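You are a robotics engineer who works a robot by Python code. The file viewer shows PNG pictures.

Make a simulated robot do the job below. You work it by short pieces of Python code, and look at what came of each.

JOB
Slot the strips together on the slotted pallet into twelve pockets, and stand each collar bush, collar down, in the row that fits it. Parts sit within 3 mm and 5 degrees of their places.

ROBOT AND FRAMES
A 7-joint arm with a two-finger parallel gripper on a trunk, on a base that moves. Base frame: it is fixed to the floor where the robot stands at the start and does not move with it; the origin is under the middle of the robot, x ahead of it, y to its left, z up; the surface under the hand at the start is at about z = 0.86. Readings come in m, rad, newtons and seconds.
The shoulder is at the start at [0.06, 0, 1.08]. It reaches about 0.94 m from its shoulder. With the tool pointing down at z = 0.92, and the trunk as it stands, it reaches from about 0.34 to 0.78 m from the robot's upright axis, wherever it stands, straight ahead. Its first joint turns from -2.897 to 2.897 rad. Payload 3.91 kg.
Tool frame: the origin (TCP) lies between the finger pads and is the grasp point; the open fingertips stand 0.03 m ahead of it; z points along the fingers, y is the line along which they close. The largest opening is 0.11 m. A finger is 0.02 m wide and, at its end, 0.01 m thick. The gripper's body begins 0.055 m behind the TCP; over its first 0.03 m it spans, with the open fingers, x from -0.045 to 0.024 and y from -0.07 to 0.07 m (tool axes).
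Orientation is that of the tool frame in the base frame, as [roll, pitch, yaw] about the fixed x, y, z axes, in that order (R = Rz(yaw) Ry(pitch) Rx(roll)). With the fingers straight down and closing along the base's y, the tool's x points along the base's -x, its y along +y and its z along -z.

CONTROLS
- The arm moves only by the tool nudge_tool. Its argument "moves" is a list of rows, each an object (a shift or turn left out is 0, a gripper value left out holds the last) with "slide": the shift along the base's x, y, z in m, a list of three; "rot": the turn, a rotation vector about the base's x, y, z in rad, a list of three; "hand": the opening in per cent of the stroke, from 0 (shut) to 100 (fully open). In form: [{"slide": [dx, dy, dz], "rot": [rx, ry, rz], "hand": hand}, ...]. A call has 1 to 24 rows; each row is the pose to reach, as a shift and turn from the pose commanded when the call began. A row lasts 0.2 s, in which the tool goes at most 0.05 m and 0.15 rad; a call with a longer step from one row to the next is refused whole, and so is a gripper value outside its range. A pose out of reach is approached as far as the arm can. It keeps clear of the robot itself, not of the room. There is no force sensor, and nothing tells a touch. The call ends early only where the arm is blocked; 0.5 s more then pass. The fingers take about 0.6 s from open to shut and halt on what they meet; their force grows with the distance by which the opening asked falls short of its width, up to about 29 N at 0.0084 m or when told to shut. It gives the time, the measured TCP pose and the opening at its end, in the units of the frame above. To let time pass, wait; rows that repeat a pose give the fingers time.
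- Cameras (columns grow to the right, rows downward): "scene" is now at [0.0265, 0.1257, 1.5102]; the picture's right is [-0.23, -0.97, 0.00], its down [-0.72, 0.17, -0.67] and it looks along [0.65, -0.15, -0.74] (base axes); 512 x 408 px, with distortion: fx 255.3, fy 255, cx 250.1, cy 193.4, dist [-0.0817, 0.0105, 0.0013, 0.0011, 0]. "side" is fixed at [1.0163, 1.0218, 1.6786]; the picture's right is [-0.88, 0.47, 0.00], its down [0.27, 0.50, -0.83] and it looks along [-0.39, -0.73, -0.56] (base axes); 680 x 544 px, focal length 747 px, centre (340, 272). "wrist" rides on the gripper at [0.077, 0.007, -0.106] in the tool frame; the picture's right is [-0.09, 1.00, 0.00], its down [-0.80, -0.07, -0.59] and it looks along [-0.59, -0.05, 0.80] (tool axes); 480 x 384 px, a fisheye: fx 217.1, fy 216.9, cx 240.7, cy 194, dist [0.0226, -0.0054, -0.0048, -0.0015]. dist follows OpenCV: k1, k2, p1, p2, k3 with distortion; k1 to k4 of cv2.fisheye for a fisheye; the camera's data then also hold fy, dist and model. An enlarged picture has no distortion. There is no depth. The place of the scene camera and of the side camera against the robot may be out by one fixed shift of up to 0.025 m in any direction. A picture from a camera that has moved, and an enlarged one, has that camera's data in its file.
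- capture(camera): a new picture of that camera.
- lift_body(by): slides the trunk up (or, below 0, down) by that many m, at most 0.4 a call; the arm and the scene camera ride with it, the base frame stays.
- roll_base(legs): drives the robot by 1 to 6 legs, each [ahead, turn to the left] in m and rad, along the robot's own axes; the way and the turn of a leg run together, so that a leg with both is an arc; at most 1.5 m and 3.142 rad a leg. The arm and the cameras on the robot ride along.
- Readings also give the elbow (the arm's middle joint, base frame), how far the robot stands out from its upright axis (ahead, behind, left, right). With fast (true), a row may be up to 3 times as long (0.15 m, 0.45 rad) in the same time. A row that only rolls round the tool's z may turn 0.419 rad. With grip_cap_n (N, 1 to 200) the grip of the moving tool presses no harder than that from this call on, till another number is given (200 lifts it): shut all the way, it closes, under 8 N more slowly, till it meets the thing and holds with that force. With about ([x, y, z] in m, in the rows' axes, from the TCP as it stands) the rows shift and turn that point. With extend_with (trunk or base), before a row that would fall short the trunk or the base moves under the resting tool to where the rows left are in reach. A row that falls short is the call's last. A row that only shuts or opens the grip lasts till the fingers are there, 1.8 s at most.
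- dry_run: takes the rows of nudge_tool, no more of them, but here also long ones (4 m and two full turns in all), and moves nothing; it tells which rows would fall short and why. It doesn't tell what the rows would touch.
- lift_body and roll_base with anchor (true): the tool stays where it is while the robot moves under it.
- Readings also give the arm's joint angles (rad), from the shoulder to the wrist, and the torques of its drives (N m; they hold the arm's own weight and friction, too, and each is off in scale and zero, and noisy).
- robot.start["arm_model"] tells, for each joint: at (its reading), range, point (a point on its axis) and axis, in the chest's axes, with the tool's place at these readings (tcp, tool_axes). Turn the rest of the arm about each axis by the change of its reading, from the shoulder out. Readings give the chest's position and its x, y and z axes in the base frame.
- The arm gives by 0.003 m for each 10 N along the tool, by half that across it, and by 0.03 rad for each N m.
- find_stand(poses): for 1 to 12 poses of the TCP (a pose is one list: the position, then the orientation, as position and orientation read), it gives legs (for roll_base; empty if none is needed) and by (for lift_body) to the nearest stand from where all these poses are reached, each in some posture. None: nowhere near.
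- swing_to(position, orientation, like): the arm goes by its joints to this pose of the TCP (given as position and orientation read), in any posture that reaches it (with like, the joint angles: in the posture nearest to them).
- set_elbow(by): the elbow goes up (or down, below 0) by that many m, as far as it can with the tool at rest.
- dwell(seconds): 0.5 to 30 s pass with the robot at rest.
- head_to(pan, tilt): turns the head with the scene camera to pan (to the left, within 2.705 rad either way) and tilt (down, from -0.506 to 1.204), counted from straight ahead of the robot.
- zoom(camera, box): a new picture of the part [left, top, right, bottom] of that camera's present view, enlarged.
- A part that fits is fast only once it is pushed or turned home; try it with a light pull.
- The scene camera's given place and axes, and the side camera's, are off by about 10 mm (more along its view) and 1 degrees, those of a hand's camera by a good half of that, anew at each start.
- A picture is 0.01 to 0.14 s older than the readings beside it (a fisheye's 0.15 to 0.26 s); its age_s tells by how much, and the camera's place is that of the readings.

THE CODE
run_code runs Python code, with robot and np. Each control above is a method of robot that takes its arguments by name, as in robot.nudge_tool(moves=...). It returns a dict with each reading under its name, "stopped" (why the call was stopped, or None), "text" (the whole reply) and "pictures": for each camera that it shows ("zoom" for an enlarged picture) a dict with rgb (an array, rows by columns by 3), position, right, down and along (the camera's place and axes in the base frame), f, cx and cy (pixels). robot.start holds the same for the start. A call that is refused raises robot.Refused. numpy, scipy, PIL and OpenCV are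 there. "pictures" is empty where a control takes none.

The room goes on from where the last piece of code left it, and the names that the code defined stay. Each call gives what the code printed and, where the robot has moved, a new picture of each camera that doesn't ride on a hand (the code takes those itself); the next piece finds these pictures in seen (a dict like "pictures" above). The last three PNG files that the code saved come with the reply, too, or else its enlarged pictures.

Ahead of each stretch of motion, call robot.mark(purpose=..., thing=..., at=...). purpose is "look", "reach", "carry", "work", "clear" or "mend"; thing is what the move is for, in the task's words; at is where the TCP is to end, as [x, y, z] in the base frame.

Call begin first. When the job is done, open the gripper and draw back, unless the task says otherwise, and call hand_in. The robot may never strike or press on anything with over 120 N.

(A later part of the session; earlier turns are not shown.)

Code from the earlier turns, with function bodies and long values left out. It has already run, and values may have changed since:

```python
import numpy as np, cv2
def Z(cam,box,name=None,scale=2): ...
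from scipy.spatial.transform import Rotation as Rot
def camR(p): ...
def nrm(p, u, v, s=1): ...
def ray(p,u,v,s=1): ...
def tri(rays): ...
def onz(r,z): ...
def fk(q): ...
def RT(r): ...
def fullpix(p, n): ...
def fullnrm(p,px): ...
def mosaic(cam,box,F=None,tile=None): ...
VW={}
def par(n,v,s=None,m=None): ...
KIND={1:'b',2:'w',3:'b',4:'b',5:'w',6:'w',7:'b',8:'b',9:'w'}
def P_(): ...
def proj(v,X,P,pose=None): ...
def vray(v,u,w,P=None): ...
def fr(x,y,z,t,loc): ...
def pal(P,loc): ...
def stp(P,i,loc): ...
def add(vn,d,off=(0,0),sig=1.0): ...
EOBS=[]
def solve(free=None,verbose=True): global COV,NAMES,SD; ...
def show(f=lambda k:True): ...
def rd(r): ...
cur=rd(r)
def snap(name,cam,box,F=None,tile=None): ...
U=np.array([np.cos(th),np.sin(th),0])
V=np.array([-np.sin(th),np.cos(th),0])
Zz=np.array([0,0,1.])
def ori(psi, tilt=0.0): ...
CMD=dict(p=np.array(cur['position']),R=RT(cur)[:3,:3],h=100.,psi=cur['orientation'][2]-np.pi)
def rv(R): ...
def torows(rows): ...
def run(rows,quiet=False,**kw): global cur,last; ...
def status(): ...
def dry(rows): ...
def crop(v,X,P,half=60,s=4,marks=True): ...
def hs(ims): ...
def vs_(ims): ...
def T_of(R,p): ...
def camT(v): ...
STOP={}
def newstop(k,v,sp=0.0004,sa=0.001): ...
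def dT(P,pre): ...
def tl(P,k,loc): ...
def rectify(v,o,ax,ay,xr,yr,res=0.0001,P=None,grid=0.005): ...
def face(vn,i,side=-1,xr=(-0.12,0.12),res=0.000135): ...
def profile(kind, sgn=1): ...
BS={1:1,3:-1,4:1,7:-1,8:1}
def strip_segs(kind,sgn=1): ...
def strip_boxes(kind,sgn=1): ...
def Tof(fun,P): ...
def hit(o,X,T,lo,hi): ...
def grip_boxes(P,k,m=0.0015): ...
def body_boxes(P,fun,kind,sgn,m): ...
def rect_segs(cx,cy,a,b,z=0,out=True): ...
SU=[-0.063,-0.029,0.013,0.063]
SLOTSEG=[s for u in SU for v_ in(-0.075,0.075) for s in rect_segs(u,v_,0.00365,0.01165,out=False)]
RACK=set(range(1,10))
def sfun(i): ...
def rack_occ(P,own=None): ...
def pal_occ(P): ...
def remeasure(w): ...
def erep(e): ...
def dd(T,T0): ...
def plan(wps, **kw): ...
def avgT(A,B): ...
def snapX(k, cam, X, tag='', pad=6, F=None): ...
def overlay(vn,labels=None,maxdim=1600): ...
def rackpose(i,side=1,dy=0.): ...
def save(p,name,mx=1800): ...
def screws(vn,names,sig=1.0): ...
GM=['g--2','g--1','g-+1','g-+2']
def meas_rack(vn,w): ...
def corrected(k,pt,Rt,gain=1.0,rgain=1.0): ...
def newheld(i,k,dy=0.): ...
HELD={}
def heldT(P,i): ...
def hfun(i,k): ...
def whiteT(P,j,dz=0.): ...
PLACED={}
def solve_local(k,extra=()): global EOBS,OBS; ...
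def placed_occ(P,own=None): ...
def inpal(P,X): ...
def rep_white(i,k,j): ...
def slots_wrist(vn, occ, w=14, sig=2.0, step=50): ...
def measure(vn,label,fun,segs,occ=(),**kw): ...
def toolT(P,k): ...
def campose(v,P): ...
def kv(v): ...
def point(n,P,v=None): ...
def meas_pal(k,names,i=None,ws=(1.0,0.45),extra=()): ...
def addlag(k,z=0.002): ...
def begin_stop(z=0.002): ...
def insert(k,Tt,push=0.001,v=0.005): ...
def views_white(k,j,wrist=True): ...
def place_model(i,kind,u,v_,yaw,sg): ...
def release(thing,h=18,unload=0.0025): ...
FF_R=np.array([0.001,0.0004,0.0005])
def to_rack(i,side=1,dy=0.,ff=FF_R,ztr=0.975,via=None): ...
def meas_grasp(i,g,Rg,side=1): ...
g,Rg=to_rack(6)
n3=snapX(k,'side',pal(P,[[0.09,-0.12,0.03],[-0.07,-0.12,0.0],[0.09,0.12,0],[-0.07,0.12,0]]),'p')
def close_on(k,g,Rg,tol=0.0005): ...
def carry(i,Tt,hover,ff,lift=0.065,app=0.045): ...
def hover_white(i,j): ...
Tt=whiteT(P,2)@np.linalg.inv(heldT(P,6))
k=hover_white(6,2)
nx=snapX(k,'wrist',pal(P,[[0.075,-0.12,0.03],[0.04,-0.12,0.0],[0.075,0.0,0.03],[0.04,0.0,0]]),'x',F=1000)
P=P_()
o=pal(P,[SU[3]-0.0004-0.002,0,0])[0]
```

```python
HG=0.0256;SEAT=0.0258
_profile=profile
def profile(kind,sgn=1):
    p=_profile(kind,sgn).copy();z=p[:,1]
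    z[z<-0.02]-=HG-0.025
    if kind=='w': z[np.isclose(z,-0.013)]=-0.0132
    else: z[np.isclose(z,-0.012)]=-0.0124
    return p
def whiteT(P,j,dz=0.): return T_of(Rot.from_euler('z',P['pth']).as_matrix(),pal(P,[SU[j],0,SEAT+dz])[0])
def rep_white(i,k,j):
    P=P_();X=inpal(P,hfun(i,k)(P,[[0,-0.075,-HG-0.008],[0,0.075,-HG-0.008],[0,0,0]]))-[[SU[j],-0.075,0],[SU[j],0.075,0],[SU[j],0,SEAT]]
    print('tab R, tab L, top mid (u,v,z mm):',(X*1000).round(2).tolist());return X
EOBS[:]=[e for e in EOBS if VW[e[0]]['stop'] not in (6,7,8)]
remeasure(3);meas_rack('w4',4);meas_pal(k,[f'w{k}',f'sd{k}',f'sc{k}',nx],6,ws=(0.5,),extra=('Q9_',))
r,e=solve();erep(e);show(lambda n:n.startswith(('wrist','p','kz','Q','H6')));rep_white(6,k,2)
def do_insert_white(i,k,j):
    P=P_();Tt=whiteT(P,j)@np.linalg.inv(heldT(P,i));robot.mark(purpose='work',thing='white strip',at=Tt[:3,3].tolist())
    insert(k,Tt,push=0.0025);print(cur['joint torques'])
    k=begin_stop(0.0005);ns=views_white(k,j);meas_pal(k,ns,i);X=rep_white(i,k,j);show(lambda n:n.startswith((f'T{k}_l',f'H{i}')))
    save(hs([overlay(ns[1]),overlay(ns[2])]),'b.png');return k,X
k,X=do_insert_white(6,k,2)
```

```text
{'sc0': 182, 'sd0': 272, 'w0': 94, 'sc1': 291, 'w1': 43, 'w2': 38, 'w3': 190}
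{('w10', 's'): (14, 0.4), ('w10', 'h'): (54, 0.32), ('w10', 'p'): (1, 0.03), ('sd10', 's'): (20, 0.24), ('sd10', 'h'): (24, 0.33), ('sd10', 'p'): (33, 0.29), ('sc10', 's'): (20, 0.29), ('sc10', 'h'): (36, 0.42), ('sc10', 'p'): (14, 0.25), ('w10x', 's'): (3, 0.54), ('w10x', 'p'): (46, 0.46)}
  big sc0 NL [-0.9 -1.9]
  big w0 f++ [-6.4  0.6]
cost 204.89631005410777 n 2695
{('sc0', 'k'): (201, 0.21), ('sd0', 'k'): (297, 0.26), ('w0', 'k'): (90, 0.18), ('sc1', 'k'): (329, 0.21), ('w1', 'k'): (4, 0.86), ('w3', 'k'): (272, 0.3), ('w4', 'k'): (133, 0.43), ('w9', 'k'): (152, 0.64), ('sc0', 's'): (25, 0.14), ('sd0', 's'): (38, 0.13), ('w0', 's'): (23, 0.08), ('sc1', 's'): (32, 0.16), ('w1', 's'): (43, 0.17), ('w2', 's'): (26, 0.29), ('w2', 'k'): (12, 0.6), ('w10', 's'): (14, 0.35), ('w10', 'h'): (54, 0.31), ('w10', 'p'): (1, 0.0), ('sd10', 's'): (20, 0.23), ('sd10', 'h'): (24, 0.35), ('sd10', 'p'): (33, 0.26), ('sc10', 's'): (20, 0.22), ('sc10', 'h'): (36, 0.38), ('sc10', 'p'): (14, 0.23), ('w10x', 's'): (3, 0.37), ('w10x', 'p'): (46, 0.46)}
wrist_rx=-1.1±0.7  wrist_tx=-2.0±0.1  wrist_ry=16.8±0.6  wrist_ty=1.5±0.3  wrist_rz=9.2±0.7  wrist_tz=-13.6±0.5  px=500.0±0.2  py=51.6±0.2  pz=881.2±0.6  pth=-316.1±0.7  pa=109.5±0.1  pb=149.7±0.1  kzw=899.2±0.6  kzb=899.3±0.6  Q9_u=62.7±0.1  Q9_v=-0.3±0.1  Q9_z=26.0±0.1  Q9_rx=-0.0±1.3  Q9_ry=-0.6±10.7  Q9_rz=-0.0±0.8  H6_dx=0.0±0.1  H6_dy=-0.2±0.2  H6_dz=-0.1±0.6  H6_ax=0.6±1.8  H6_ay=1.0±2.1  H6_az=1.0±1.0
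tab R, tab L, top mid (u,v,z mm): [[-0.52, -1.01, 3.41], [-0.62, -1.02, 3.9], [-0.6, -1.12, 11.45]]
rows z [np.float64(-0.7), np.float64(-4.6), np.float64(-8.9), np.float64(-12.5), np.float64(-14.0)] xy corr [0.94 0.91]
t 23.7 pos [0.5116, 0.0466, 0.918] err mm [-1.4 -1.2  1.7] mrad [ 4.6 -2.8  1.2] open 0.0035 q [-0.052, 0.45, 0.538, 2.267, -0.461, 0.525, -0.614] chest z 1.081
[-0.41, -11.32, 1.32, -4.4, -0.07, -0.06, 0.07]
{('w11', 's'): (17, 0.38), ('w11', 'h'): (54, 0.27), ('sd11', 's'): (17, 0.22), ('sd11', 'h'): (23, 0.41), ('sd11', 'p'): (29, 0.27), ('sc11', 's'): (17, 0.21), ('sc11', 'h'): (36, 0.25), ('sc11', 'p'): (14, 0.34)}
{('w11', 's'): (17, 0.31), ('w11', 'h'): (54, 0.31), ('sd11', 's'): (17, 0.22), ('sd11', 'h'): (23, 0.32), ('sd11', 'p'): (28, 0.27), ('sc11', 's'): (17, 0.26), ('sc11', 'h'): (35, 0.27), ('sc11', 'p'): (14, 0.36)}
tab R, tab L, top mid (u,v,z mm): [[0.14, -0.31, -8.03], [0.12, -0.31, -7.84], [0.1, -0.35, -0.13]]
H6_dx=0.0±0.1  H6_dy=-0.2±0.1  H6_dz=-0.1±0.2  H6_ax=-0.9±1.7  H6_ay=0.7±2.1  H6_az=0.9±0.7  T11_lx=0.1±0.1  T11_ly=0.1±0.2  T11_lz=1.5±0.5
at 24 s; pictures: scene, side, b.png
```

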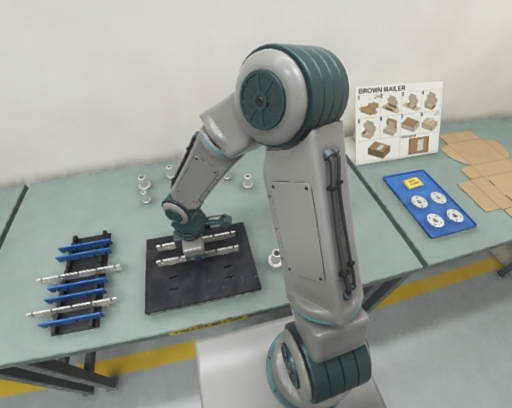

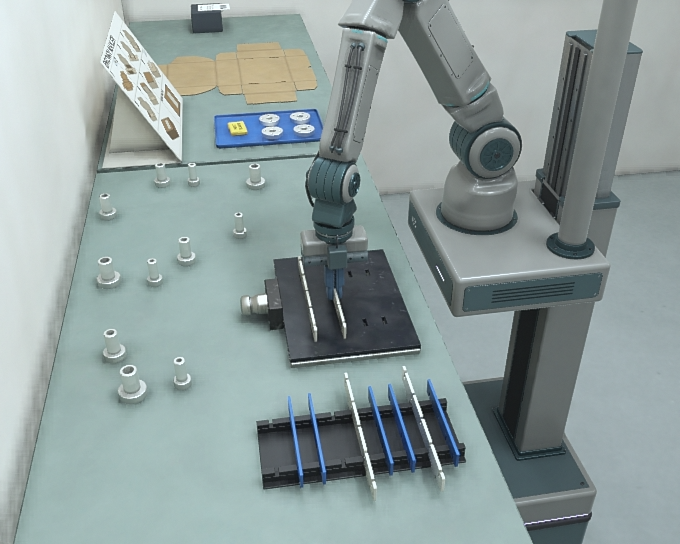

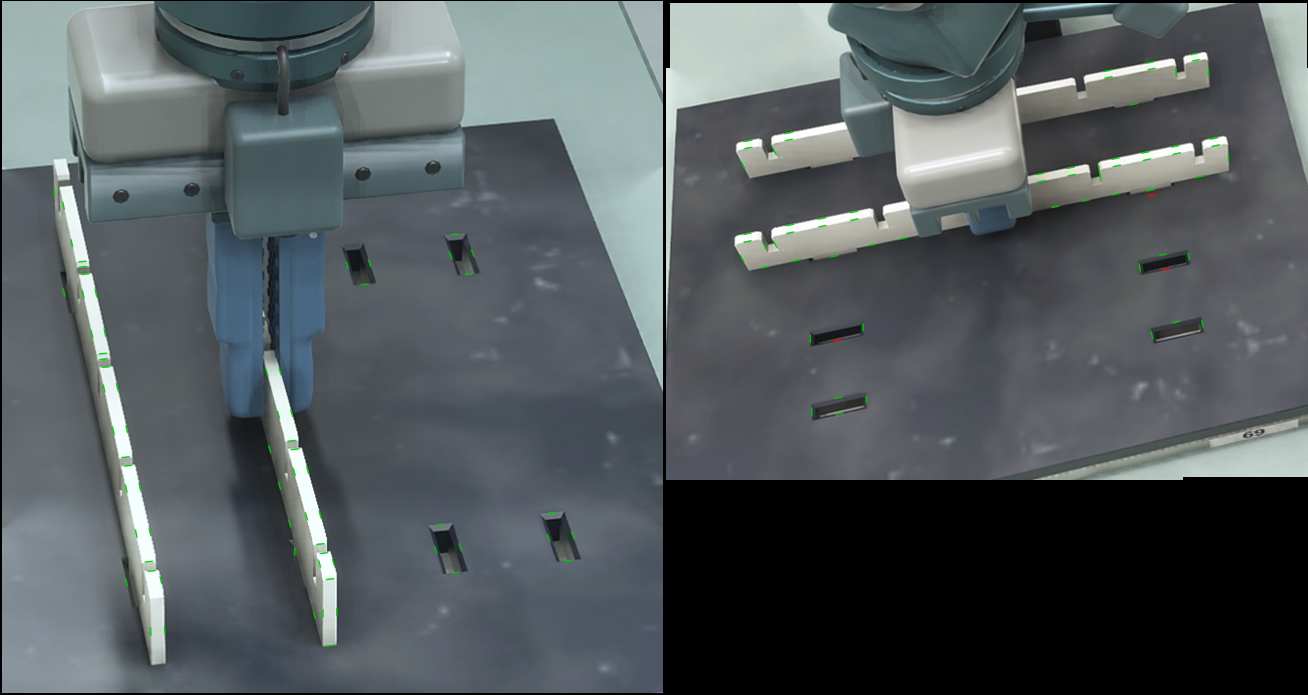

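```python
release('white strip',unload=0);place_model(6,'w',SU[2],0,0,1)
g,Rg=to_rack(5);k=meas_grasp(5,g,Rg)
F=toolT(P_(),k);assert np.abs(F[:3,3]-g).max()<0.003
close_on(k,g,Rg);newheld(5,k);P=P_()
Tt=whiteT(P,1)@np.linalg.inv(heldT(P,5));carry(5,Tt,0.012,0.0005*U+[0,0,0.0005])
k=hover_white(5,1)
```

```text
t 24.4 pos [0.5115, 0.0466, 0.9162] err mm [-1.5 -1.2 -0.1] mrad [ 1.8 -1.8  1.2] open 0.0195 q [-0.058, 0.454, 0.532, 2.265, -0.466, 0.525, -0.609] chest z 1.0808
14
t 27.5 pos [0.6316, 0.3559, 0.9091] err mm [-0.5 -0.4 -1.6] mrad [-0.2 -0.6  1.7] open 0.0195 q [-0.675, 0.951, 0.532, 1.319, -0.513, 1.007, -0.265] chest z 1.0803
{('w12', 'k'): (89, 0.62)}
{('w12', 'k'): (103, 0.39)}
grasp err u,v,z [ 0.79 -0.27 -1.02] rot [ 0.  -0.1  0.4] fit-cmd [-0.33 -0.91 -1.52] lag 4.8
t 28.1 pos [0.6297, 0.3558, 0.9097] err mm [-1.7 -0.7 -1. ] mrad [-0.2 -0.6  1.7] open 0.0034 q [-0.677, 0.951, 0.532, 1.321, -0.513, 1.005, -0.264] chest z 1.0803
14
t 31.4 pos [0.4718, 0.0589, 0.931] err mm [-1.1 -1.6  0.5] mrad [-0.2 -0.6  0.9] open 0.0034 q [-0.04, 0.36, 0.602, 2.37, -0.428, 0.51, -0.572] chest z 1.0805
{('w13', 's'): (14, 0.33), ('w13', 'h'): (51, 0.2), ('w13', 'p'): (5, 0.51), ('sd13', 's'): (10, 0.2), ('sd13', 'h'): (24, 0.44), ('sd13', 'p'): (60, 0.28), ('sc13', 's'): (16, 0.2), ('sc13', 'h'): (35, 0.29), ('sc13', 'p'): (25, 0.29)}
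{('w13', 's'): (16, 0.4), ('w13', 'h'): (54, 0.26), ('w13', 'p'): (7, 0.24), ('sd13', 's'): (10, 0.2), ('sd13', 'h'): (22, 0.36), ('sd13', 'p'): (62, 0.27), ('sc13', 's'): (17, 0.31), ('sc13', 'h'): (35, 0.27), ('sc13', 'p'): (26, 0.19)}
{('w13', 's'): (16, 0.4), ('w13', 'h'): (53, 0.25), ('w13', 'p'): (7, 0.21), ('sd13', 's'): (10, 0.2), ('sd13', 'h'): (22, 0.36), ('sd13', 'p'): (62, 0.27), ('sc13', 's'): (16, 0.21), ('sc13', 'h'): (35, 0.27), ('sc13', 'p'): (25, 0.18)}
tab R, tab L, top mid (u,v,z mm): [[1.11, -0.61, 5.37], [0.96, -0.61, 5.61], [1.04, -0.66, 13.29]]
fit-cmd [ 0.29 -0.63  0.49] [-0.5 -0.6  0.4]
Q9_u=62.6±0.1  Q9_v=-0.3±0.3  Q9_z=26.0±0.2  Q9_rx=-0.1±1.5  Q9_ry=2.5±15.5  Q9_rz=-0.5±1.0  Q6_u=13.2±0.1  Q6_v=-0.1±0.2  Q6_z=25.9±0.2  Q6_rx=-0.2±1.6  Q6_ry=-0.7±12.3  Q6_rz=-0.1±0.9  H5_dx=0.1±0.1  H5_dy=-0.2±0.1  H5_dz=0.3±0.2  H5_ax=1.9±1.7  H5_ay=0.7±2.0  H5_az=0.6±0.7  T13_lx=0.3±0.1  T13_ly=0.0±0.2  T13_lz=0.6±0.4
at 31 s; pictures: scene, side, a.png, b.png
```

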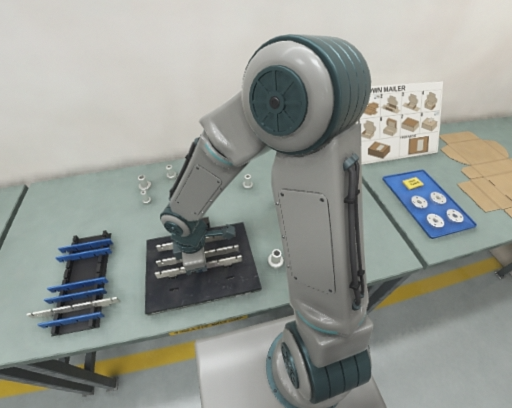

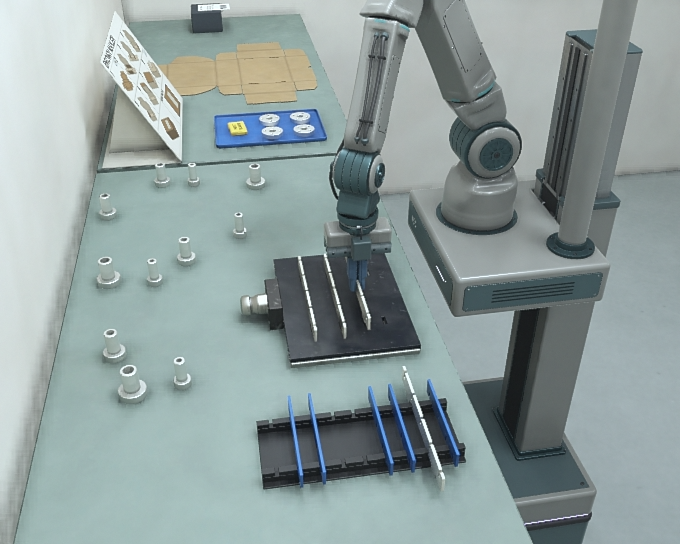

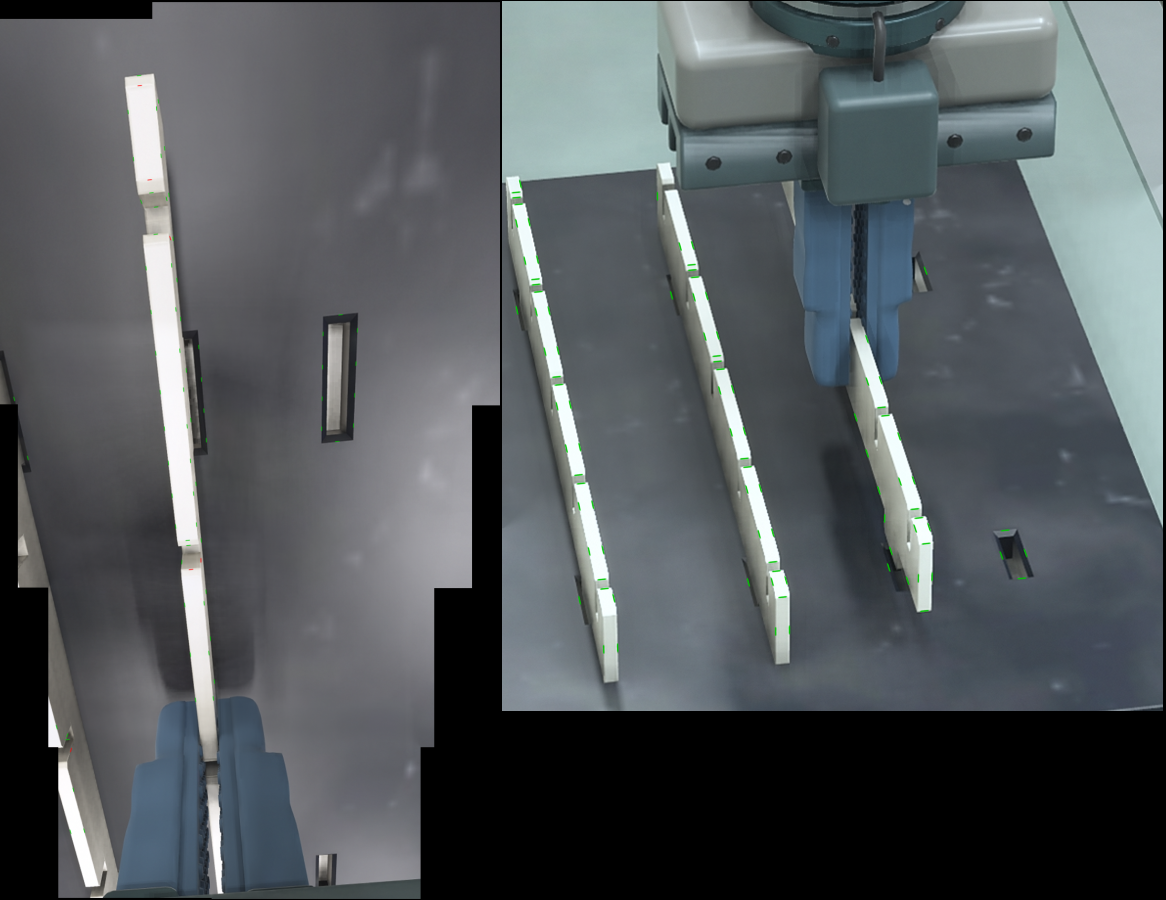

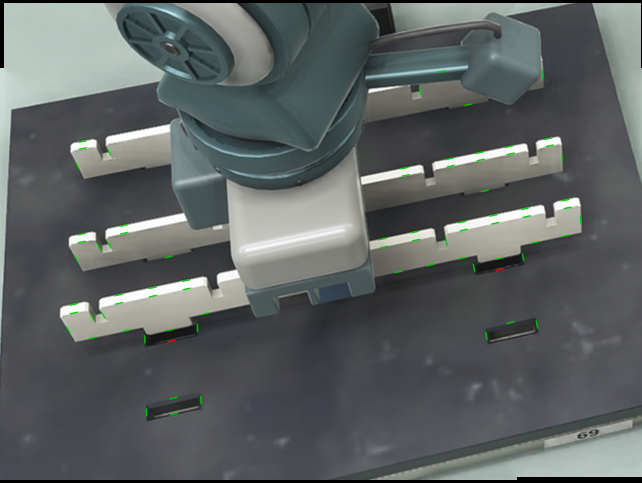

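```python
k,X=do_insert_white(5,k,1)
assert abs(X[2,2])<0.0007 and np.abs(X[:2,:2]).max()<0.001
release('white strip',unload=0);place_model(5,'w',SU[1],0,0,1)
g,Rg=to_rack(2,ff=np.array([0.0005,0.0006,0.0008]));k=meas_grasp(2,g,Rg)
F=toolT(P_(),k);assert np.abs(F[:3,3]-g).max()<0.003
close_on(k,g,Rg);newheld(2,k);P=P_()
Tt=whiteT(P,0)@np.linalg.inv(heldT(P,2));dry([(Tt[:3,3],Tt[:3,:3],0)]);carry(2,Tt,0.012,0.0003*V+[0,0,0.0])
k=hover_white(2,0)
```

```text
rows z [np.float64(-0.7), np.float64(-5.1), np.float64(-10.0), np.float64(-14.2), np.float64(-15.8)] xy corr [-0.77  0.97]
t 32.6 pos [0.4701, 0.061, 0.9176] err mm [-2.  -0.4  2.9] mrad [ 0.3 -2.8  1.6] open 0.0034 q [-0.086, 0.394, 0.56, 2.377, -0.476, 0.469, -0.522] chest z 1.0805
[-0.13, -8.11, 1.03, -2.91, -0.01, -0.37, 0.04]
{('w14', 's'): (17, 0.29), ('w14', 'h'): (52, 0.25), ('w14', 'p'): (11, 0.5), ('sd14', 's'): (9, 0.24), ('sd14', 'h'): (21, 0.29), ('sd14', 'p'): (60, 0.27), ('sc14', 's'): (8, 0.19), ('sc14', 'h'): (33, 0.24), ('sc14', 'p'): (25, 0.31)}
{('w14', 's'): (21, 0.3), ('w14', 'h'): (55, 0.23), ('w14', 'p'): (14, 0.51), ('sd14', 's'): (9, 0.24), ('sd14', 'h'): (22, 0.3), ('sd14', 'p'): (60, 0.27), ('sc14', 's'): (11, 0.3), ('sc14', 'h'): (33, 0.24), ('sc14', 'p'): (24, 0.28)}
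tab R, tab L, top mid (u,v,z mm): [[-0.31, 0.28, -8.13], [-0.32, 0.28, -7.86], [-0.42, 0.22, -0.2]]
H5_dx=0.1±0.1  H5_dy=-0.2±0.1  H5_dz=0.3±0.2  H5_ax=2.2±1.6  H5_ay=-0.3±2.0  H5_az=0.1±0.7  T14_lx=0.1±0.1  T14_ly=0.0±0.2  T14_lz=0.5±0.3
t 33.3 pos [0.4715, 0.0608, 0.9136] err mm [-0.6 -0.6 -1.1] mrad [ 0.9 -0.9  1.6] open 0.0193 q [-0.093, 0.401, 0.552, 2.379, -0.485, 0.461, -0.513] chest z 1.0802
14
t 36.5 pos [0.5417, 0.3847, 0.9108] err mm [-1.6 -0.6 -0.2] mrad [-0.8 -2.5  1.7] open 0.0193 q [-0.763, 0.848, 0.543, 1.539, -0.52, 0.902, -0.08] chest z 1.0803
{('w15', 'k'): (61, 1.33)}
{('w15', 'k'): (94, 0.96)}
grasp err u,v,z [0.37 0.26 0.69] rot [-1.4 -1.6 -0.4] fit-cmd [-0.07 -0.47 -0.11] lag 1.6
t 37.0 pos [0.5421, 0.3846, 0.9106] err mm [-1.2 -0.7 -0.4] mrad [-0.2 -0.6  1.7] open 0.0035 q [-0.761, 0.848, 0.543, 1.538, -0.52, 0.902, -0.082] chest z 1.0803
every row is in reach
14
t 40.3 pos [0.441, 0.0717, 0.9301] err mm [0.8 0.2 0.1] mrad [-0.8 -2.5  0.9] open 0.0035 q [-0.101, 0.307, 0.6, 2.456, -0.401, 0.461, -0.522] chest z 1.0804
{('w16', 's'): (8, 0.59), ('w16', 'h'): (51, 0.25), ('w16', 'p'): (63, 0.48), ('sd16', 's'): (6, 0.08), ('sd16', 'h'): (28, 0.27), ('sd16', 'p'): (74, 0.29), ('sc16', 's'): (6, 1.79), ('sc16', 'h'): (36, 0.28), ('sc16', 'p'): (39, 0.39)}
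{('w16', 's'): (8, 0.3), ('w16', 'h'): (53, 0.27), ('w16', 'p'): (67, 0.44), ('sd16', 's'): (6, 0.08), ('sd16', 'h'): (28, 0.25), ('sd16', 'p'): (76, 0.26), ('sc16', 's'): (5, 1.12), ('sc16', 'h'): (35, 0.3), ('sc16', 'p'): (36, 0.22)}
{('w16', 's'): (8, 0.33), ('w16', 'h'): (53, 0.27), ('w16', 'p'): (67, 0.45), ('sd16', 's'): (6, 0.08), ('sd16', 'h'): (28, 0.25), ('sd16', 'p'): (77, 0.27), ('sc16', 's'): (6, 0.97), ('sc16', 'h'): (35, 0.3), ('sc16', 'p'): (36, 0.23)}
tab R, tab L, top mid (u,v,z mm): [[-0.26, 1.49, 2.59], [-0.43, 1.49, 2.87], [-0.37, 1.43, 10.53]]
fit-cmd [-0.13  1.09 -0.55] [-2.  -2.5  0.5]
Q9_u=62.7±0.2  Q9_v=-0.4±0.3  Q9_z=25.9±0.3  Q9_rx=-0.2±3.5  Q9_ry=4.1±16.5  Q9_rz=0.3±2.1  Q6_u=13.2±0.1  Q6_v=-0.2±0.2  Q6_z=25.9±0.2  Q6_rx=-0.2±1.2  Q6_ry=3.4±12.1  Q6_rz=-0.0±0.8  Q5_u=-29.3±0.1  Q5_v=0.2±0.2  Q5_z=25.9±0.2  Q5_rx=-0.5±1.5  Q5_ry=-2.5±10.2  Q5_rz=0.4±0.7  H2_dx=0.1±0.1  H2_dy=0.1±0.1  H2_dz=-0.9±0.2  H2_ax=3.0±1.6  H2_ay=2.3±2.0  H2_az=0.6±0.7  T16_lx=0.1±0.1  T16_ly=-0.0±0.2  T16_lz=1.1±0.3
at 40 s; pictures: scene, side, a.png, b.png
```

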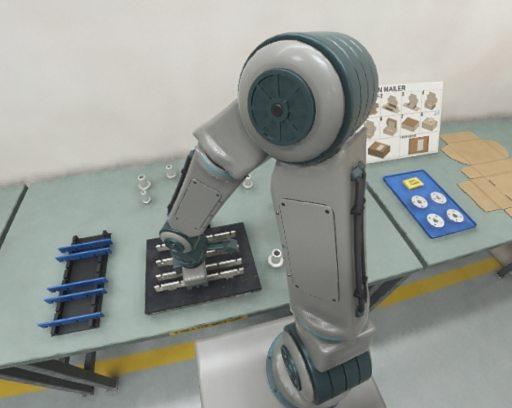

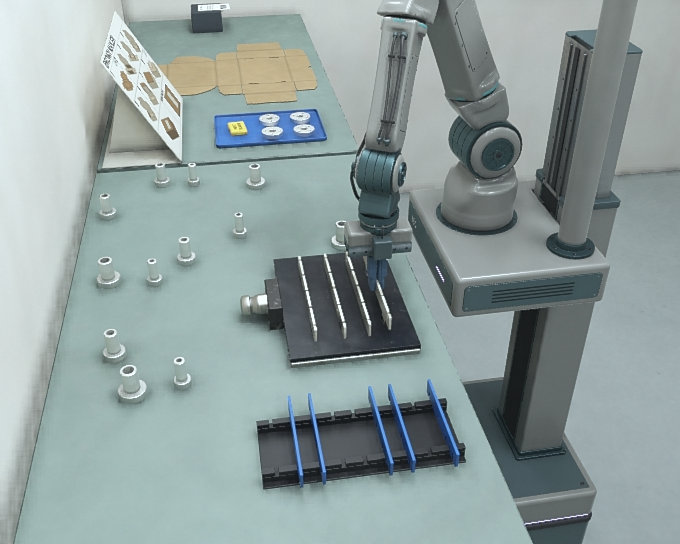

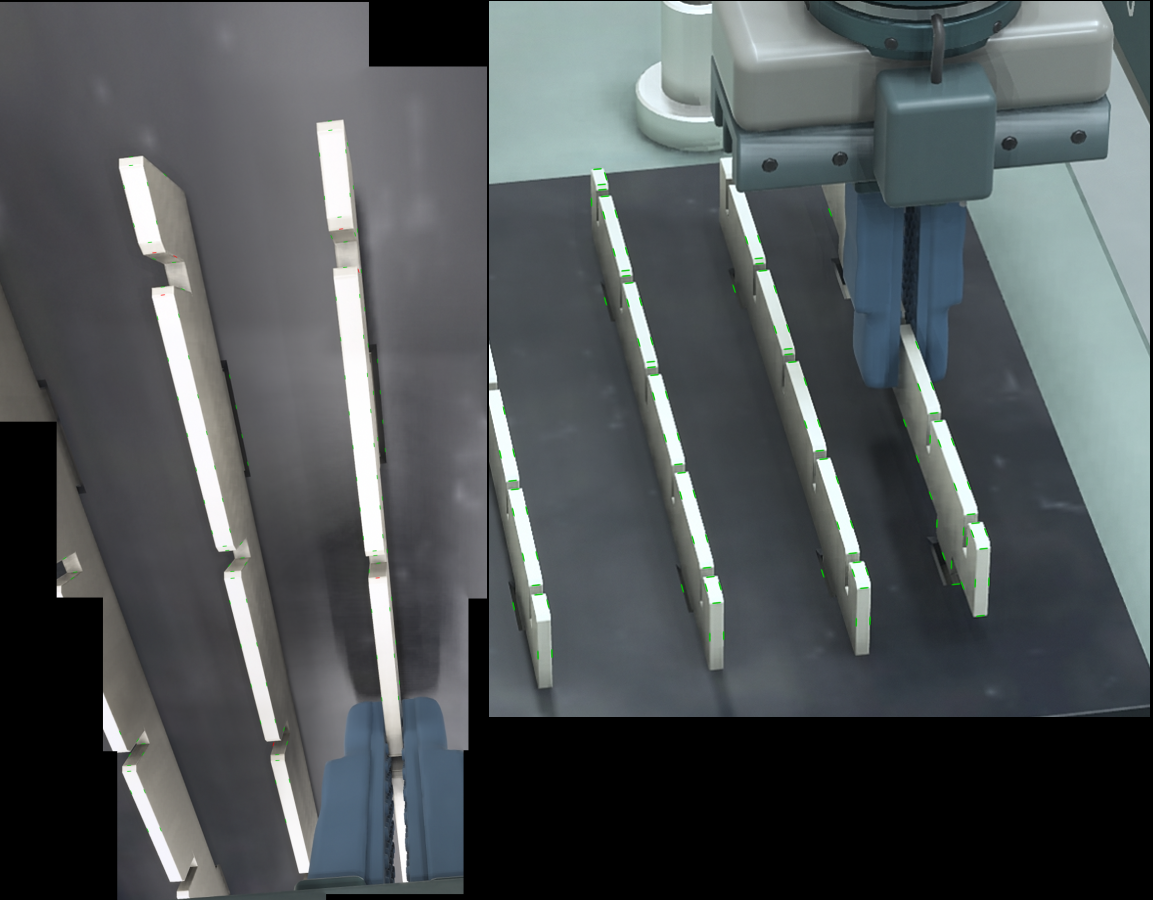

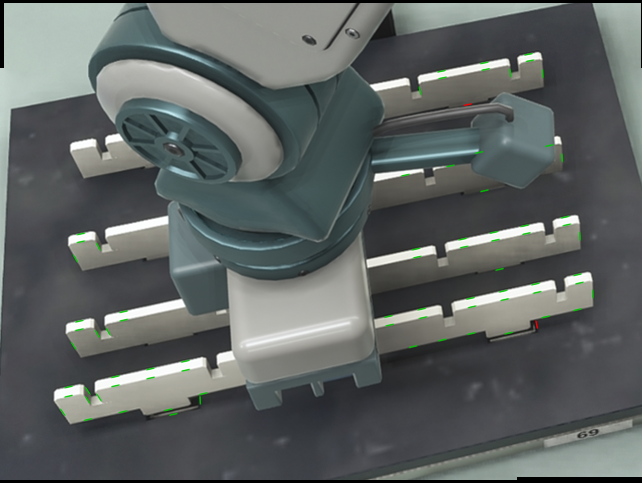

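```python
k,X=do_insert_white(2,k,0)
assert abs(X[2,2])<0.0007 and np.abs(X[:2,:2]).max()<0.001
release('white strip',unload=0);place_model(2,'w',SU[0],0,0,1)
FF_R=np.array([0.0006,0.0006,0.0006])
g,Rg=to_rack(8,dy=0.008*BS[8],ff=FF_R);k=meas_grasp(8,g,Rg)
```

```text
rows z [np.float64(-0.7), np.float64(-4.3), np.float64(-8.3), np.float64(-11.7), np.float64(-13.0)] xy corr [-0.08 -1.45]
t 41.5 pos [0.4397, 0.0698, 0.9193] err mm [-0.4 -0.2  2.4] mrad [ 0.3 -3.3  1.7] open 0.0035 q [-0.133, 0.337, 0.56, 2.463, -0.449, 0.426, -0.485] chest z 1.0805
[-0.52, -8.2, 1.23, -3.16, 0.1, -0.04, 0.08]
{('w17', 's'): (11, 1.12), ('w17', 'h'): (53, 0.14), ('w17', 'p'): (58, 0.77), ('sd17', 's'): (6, 0.14), ('sd17', 'h'): (25, 0.38), ('sd17', 'p'): (76, 0.27), ('sc17', 's'): (5, 1.2), ('sc17', 'h'): (34, 0.27), ('sc17', 'p'): (35, 0.29)}
{('w17', 's'): (11, 1.24), ('w17', 'h'): (54, 0.16), ('w17', 'p'): (58, 0.7), ('sd17', 's'): (6, 0.14), ('sd17', 'h'): (24, 0.34), ('sd17', 'p'): (77, 0.27), ('sc17', 's'): (5, 0.99), ('sc17', 'h'): (34, 0.25), ('sc17', 'p'): (34, 0.29)}
tab R, tab L, top mid (u,v,z mm): [[0.15, -0.65, -8.11], [-0.11, -0.65, -7.95], [-0.06, -0.68, -0.23]]
H2_dx=0.1±0.1  H2_dy=0.1±0.1  H2_dz=-1.0±0.2  H2_ax=2.0±1.7  H2_ay=1.5±2.1  H2_az=-0.4±0.7  T17_lx=-0.3±0.1  T17_ly=-0.1±0.2  T17_lz=1.5±0.3
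t 42.1 pos [0.4377, 0.0701, 0.9175] err mm [-2.4  0.1  0.6] mrad [ 0.3 -3.3  1.7] open 0.0195 q [-0.138, 0.34, 0.553, 2.466, -0.457, 0.419, -0.478] chest z 1.0803
15
t 45.6 pos [0.7202, 0.3344, 0.9111] err mm [-2.3 -0.7  0.2] mrad [-0.8 -2.5  3.7] open 0.0195 q [-0.648, 1.114, 0.529, 0.956, -0.515, 1.182, -0.454] chest z 1.0802
{('w18', 'k'): (46, 0.37)}
{('w18', 'k'): (50, 0.39)}
grasp err u,v,z [-0.6  -0.72  0.64] rot [-1.2 -2.7  1.8] fit-cmd [-1.4  -1.1   0.04] lag 1.6
at 46 s; pictures: scene, side, b.png, a.png
```

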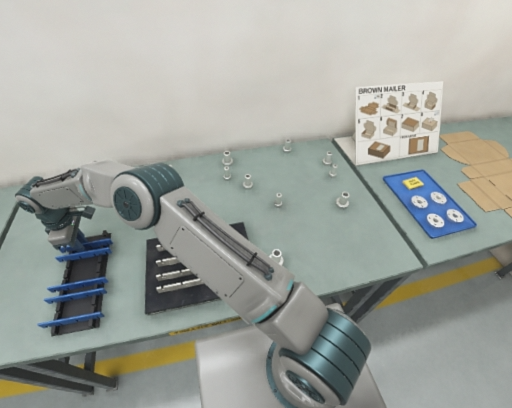

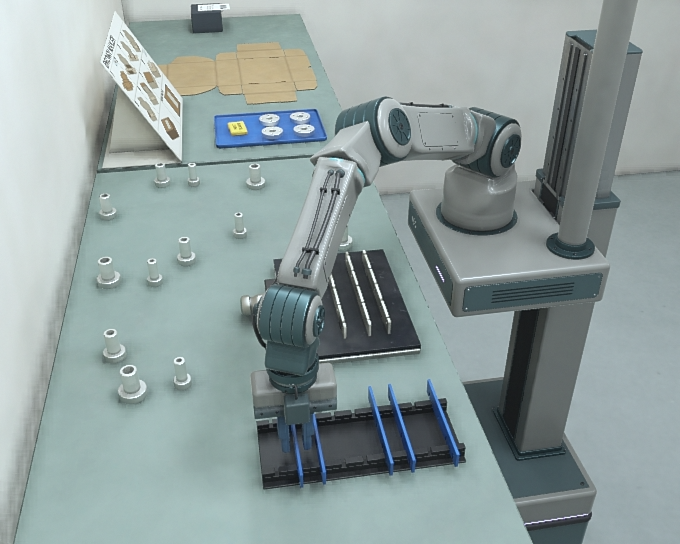

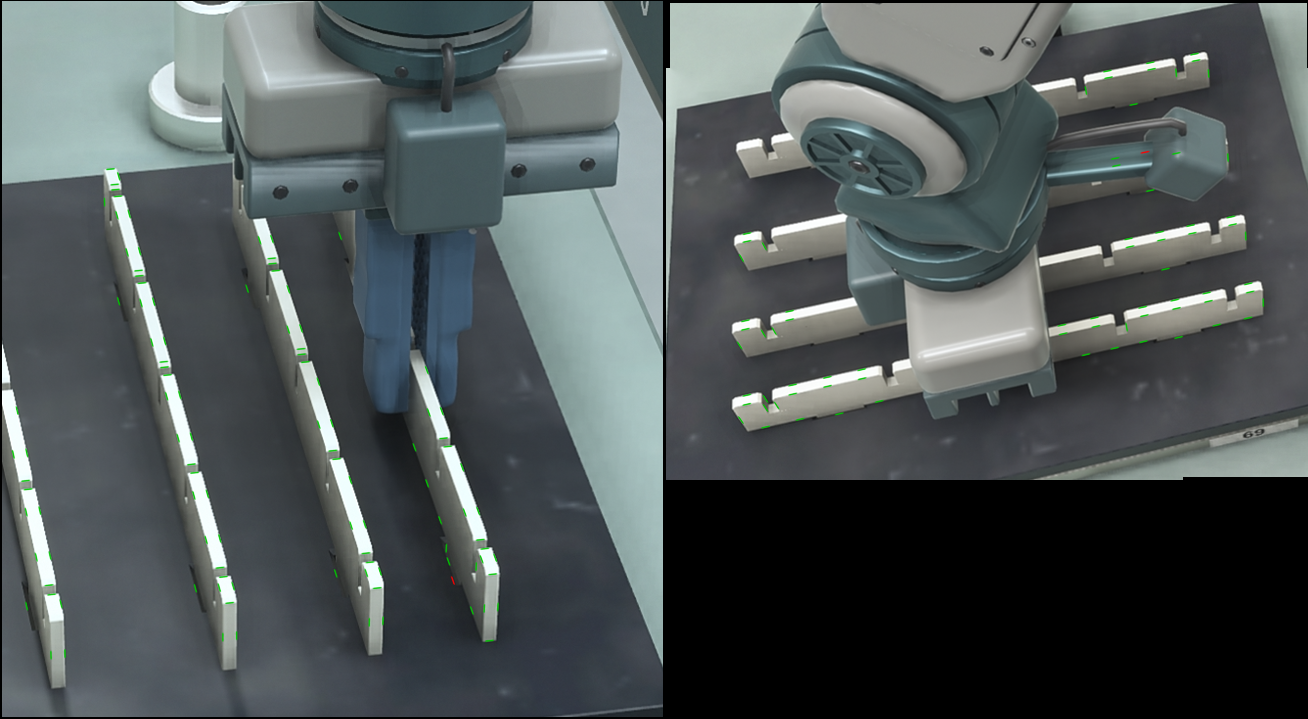

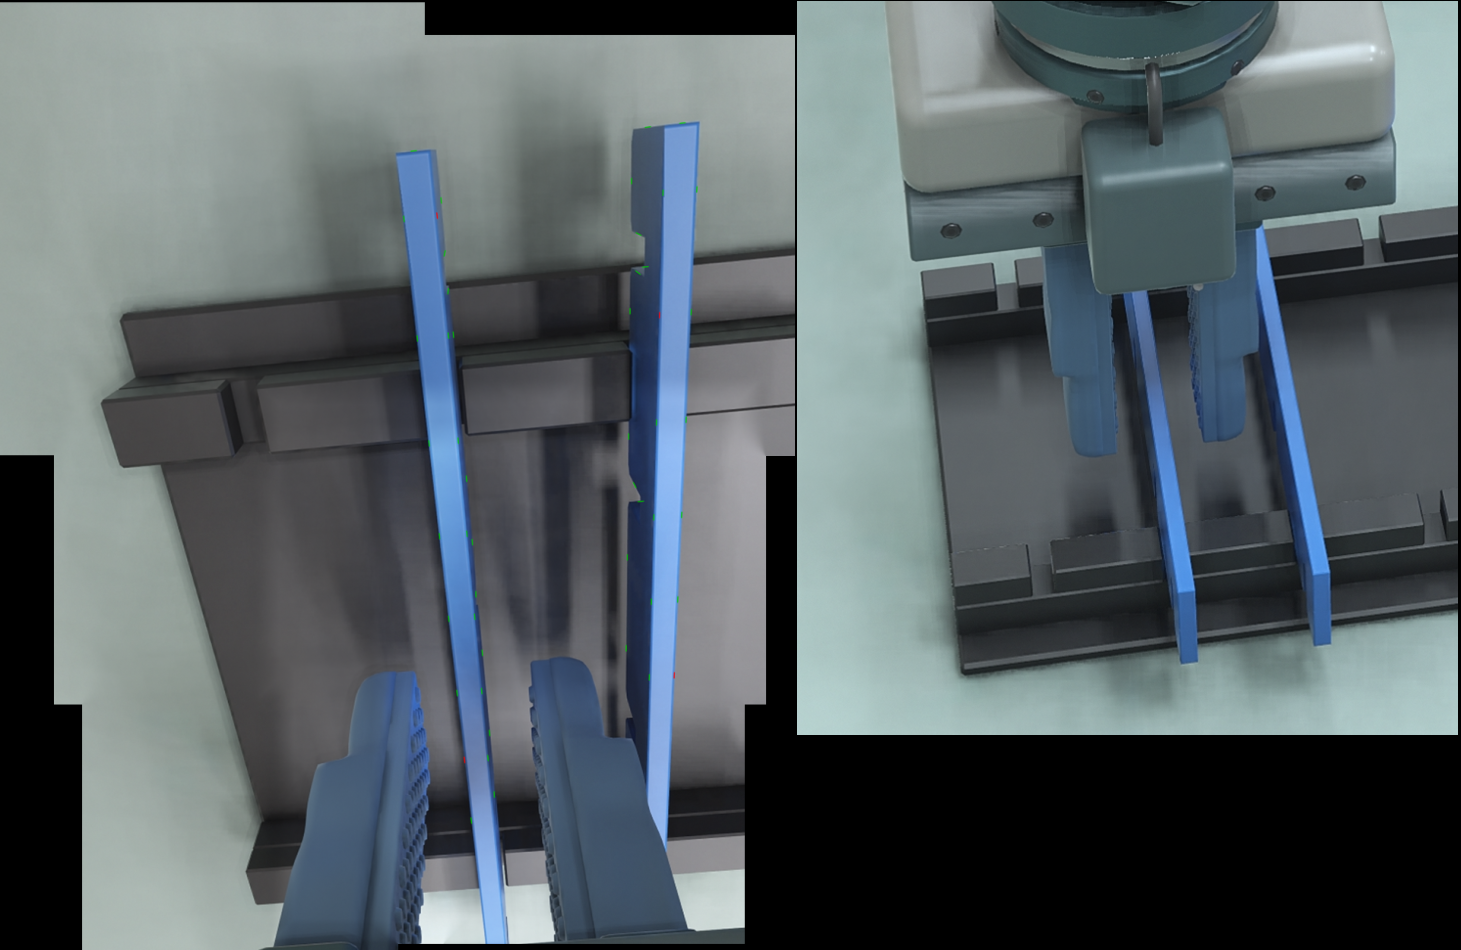

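```python
def newheld(i,k,dy=0.,g=None):
    e=(g-toolT(P_(),k)[:3,3]) if g is not None else np.zeros(3)
    for a,m,s in zip('xyz',(0,e@V,e[2]),(0.0003,0.0007,0.0007)): par(f'H{i}_d{a}',m,s)
    for a,s in zip('xyz',(0.01,0.004,0.004)): par(f'H{i}_a{a}',0.,s)
    HELD[i]=dict(dy=dy);RACK.discard(i)
COL=[-0.1,-0.05,0,0.05,0.1]
def blueT(P,i,c,dz=0.):
    du=np.mean([P[f'Q{q}_u']-SU[j] for j,q in enumerate((2,5,6,9))]);dv=np.mean([P[f'Q{q}_v'] for q in (2,5,6,9)])
    return T_of(Rot.from_euler('z',P['pth']+BS[i]*np.pi/2).as_matrix(),pal(P,[du,COL[c]+dv,SEAT+dz])[0])
def meas_pal(k,names,i=None,ws=(1.0,0.45),extra=()):
    sgn=BS.get(i,1)
    for wm in ws:
        P=P_();g=grip_boxes(P,k,0.002)+[(toolT(P,k),np.array([0.03,-0.02,-0.15]),np.array([0.11,0.03,-0.085]))]
        for vn in names:
            cam=VW[vn]['cam'];w=max(2.5,{'wrist':10,'side':5,'scene':4}[cam]*wm);sg={'wrist':2.,'side':1.,'scene':1.2}[cam];step={'wrist':70,'side':35,'scene':30}[cam];hf=hfun(i,kv(VW[vn]))
            gg=g[:-1] if cam=='wrist' else g
            hb=body_boxes(P,hf,KIND[i],sgn,0.001) if i else []
            measure(vn,'slots',pal,SLOTSEG,gg+hb+placed_occ(P),w=w if cam=='wrist' else 2.5,step=step,thr=2.5,sig=sg*(1 if len(PLACED)<4 else 3))
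            if i: measure(vn,'held',hf,strip_segs(KIND[i],sgn),gg+body_boxes(P,hf,KIND[i],sgn,-0.0003)+placed_occ(P),w=w,step=step,thr=3,sig=sg)
            for j,(f,kd,s_) in PLACED.items():
                measure(vn,f'p{j}',f,strip_segs(kd,s_),gg+hb+placed_occ(P,j),w=w,step=step,thr=4,sig=sg,keep=lambda L:L[:,2]>-0.0245)
        solve_local(k,tuple(extra)+((f'H{i}_',) if i else ()))
def views_blue(k,i,c):
    P=P_();v_=COL[c];s=BS[i]
    return [snapX(k,'wrist',pal(P,[[s*0.085,v_-0.03,0.05],[s*0.085,v_+0.03,0.05],[-s*0.04,v_-0.05,0.02],[-s*0.04,v_+0.05,0.02]])),
            snapX(k,'side',pal(P,[[0.09,v_,0.08],[-0.09,v_,0.08],[0.07,0.114,0],[-0.07,0.114,0],[0.07,-0.114,0.03]])),
            snapX(k,'scene',pal(P,[[0.08,0.12,0.06],[0.08,-0.12,0.06],[-0.08,0.12,0],[-0.08,-0.12,0]]))]
def rep_blue(i,k,c):
    P=P_();T=blueT(P,i,c);loc=np.array([[0,BS[i]*0.063,-HG],[0,-BS[i]*0.063,-HG],[0,0,0]])
    X=inpal(P,hfun(i,k)(P,loc))-inpal(P,loc@T[:3,:3].T+T[:3,3]);print('near slot, far slot, top mid (u,v,z mm):',(X*1000).round(2).tolist());return X
def hover_blue(i,c):
    k=begin_stop();ns=views_blue(k,i,c);meas_pal(k,ns,i,ws=(1.2,0.6,0.4),extra=tuple(f'Q{q}_' for q in PLACED));rep_blue(i,k,c)
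    print('fit-cmd',*dd(toolT(P_(),k),STOP[k]['cmd']));show(lambda n:n.startswith((f'T{k}_',f'H{i}')) or (n[0]=='Q' and '_r' not in n))
    save(overlay(ns[0],maxdim=1100),'a.png');save(hs([overlay(ns[1]),overlay(ns[2])]),'b.png');return k
close_on(k,g,Rg);newheld(8,k,0.008*BS[8],g);P=P_()
Tt=blueT(P,8,0)@np.linalg.inv(heldT(P,8));print(Tt[:3,3],Rot.from_matrix(Tt[:3,:3]).as_euler('xyz'))
dry([(Tt[:3,3]+[0,0,0.06],Tt[:3,:3],0),(Tt[:3,3],Tt[:3,:3],0)])
carry(8,Tt,0.030,np.array([0.0003,0,0.0005]),lift=0.07,app=0.035)
k=hover_blue(8,0)
```

```text
t 46.2 pos [0.7214, 0.3343, 0.9122] err mm [-1.7 -0.6  1.3] mrad [-0.8 -2.5  1.7] open 0.0034 q [-0.649, 1.115, 0.529, 0.949, -0.515, 1.185, -0.454] chest z 1.0802
[ 0.46183243 -0.04121891  0.91860079] [ 3.14159265  0.         -0.31607003]
every row is in reach
18
t 50.3 pos [0.4603, -0.0415, 0.9485] err mm [-1.8 -0.3 -0.6] mrad [-4.  -0.8  1.1] open 0.0034 q [0.7, 0.415, 1.107, 2.433, -0.672, 0.625, -2.194] chest z 1.0799
{('w19', 's'): (5, 2.2), ('w19', 'h'): (20, 0.42), ('w19', 'p'): (53, 0.58), ('sd19', 's'): (5, 0.15), ('sd19', 'h'): (32, 0.17), ('sd19', 'p'): (129, 0.39), ('sc19', 's'): (7, 0.47), ('sc19', 'h'): (6, 0.32), ('sc19', 'p'): (112, 0.25)}
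{('w19', 's'): (5, 0.05), ('w19', 'h'): (23, 0.43), ('w19', 'p'): (56, 0.3), ('sd19', 's'): (5, 0.15), ('sd19', 'h'): (32, 0.12), ('sd19', 'p'): (128, 0.34), ('sc19', 's'): (7, 0.58), ('sc19', 'h'): (6, 0.17), ('sc19', 'p'): (113, 0.25)}
{('w19', 's'): (5, 0.09), ('w19', 'h'): (23, 0.43), ('w19', 'p'): (56, 0.22), ('sd19', 's'): (5, 0.15), ('sd19', 'h'): (32, 0.12), ('sd19', 'p'): (129, 0.34), ('sc19', 's'): (7, 0.59), ('sc19', 'h'): (6, 0.16), ('sc19', 'p'): (113, 0.25)}
near slot, far slot, top mid (u,v,z mm): [[-0.19, -0.46, 29.01], [-0.19, -0.1, 29.07], [-0.2, -0.11, 29.04]]
fit-cmd [-0.27 -0.21 -1.04] [-4.3 -0.1  1.7]
Q9_u=62.6±0.1  Q9_v=-0.3±0.3  Q9_z=25.9±0.2  Q6_u=13.2±0.1  Q6_v=-0.1±0.2  Q6_z=25.9±0.2  Q5_u=-29.4±0.1  Q5_v=0.2±0.3  Q5_z=25.8±0.2  Q2_u=-63.0±0.1  Q2_v=-0.5±0.3  Q2_z=25.8±0.2  H8_dx=0.0±0.1  H8_dy=1.1±0.1  H8_dz=-1.1±0.4  H8_ax=0.9±2.1  H8_ay=2.4±2.9  H8_az=1.2±1.7  T19_dx=1.1±0.2  T19_ax=0.2±1.0  T19_dy=-0.1±0.3  T19_ay=0.1±1.0  T19_dz=-0.2±0.4  T19_az=0.9±1.0  T19_lx=-0.1±0.2  T19_ly=0.1±0.2  T19_lz=1.1±0.5
at 50 s; pictures: scene, side, a.png, b.png
```

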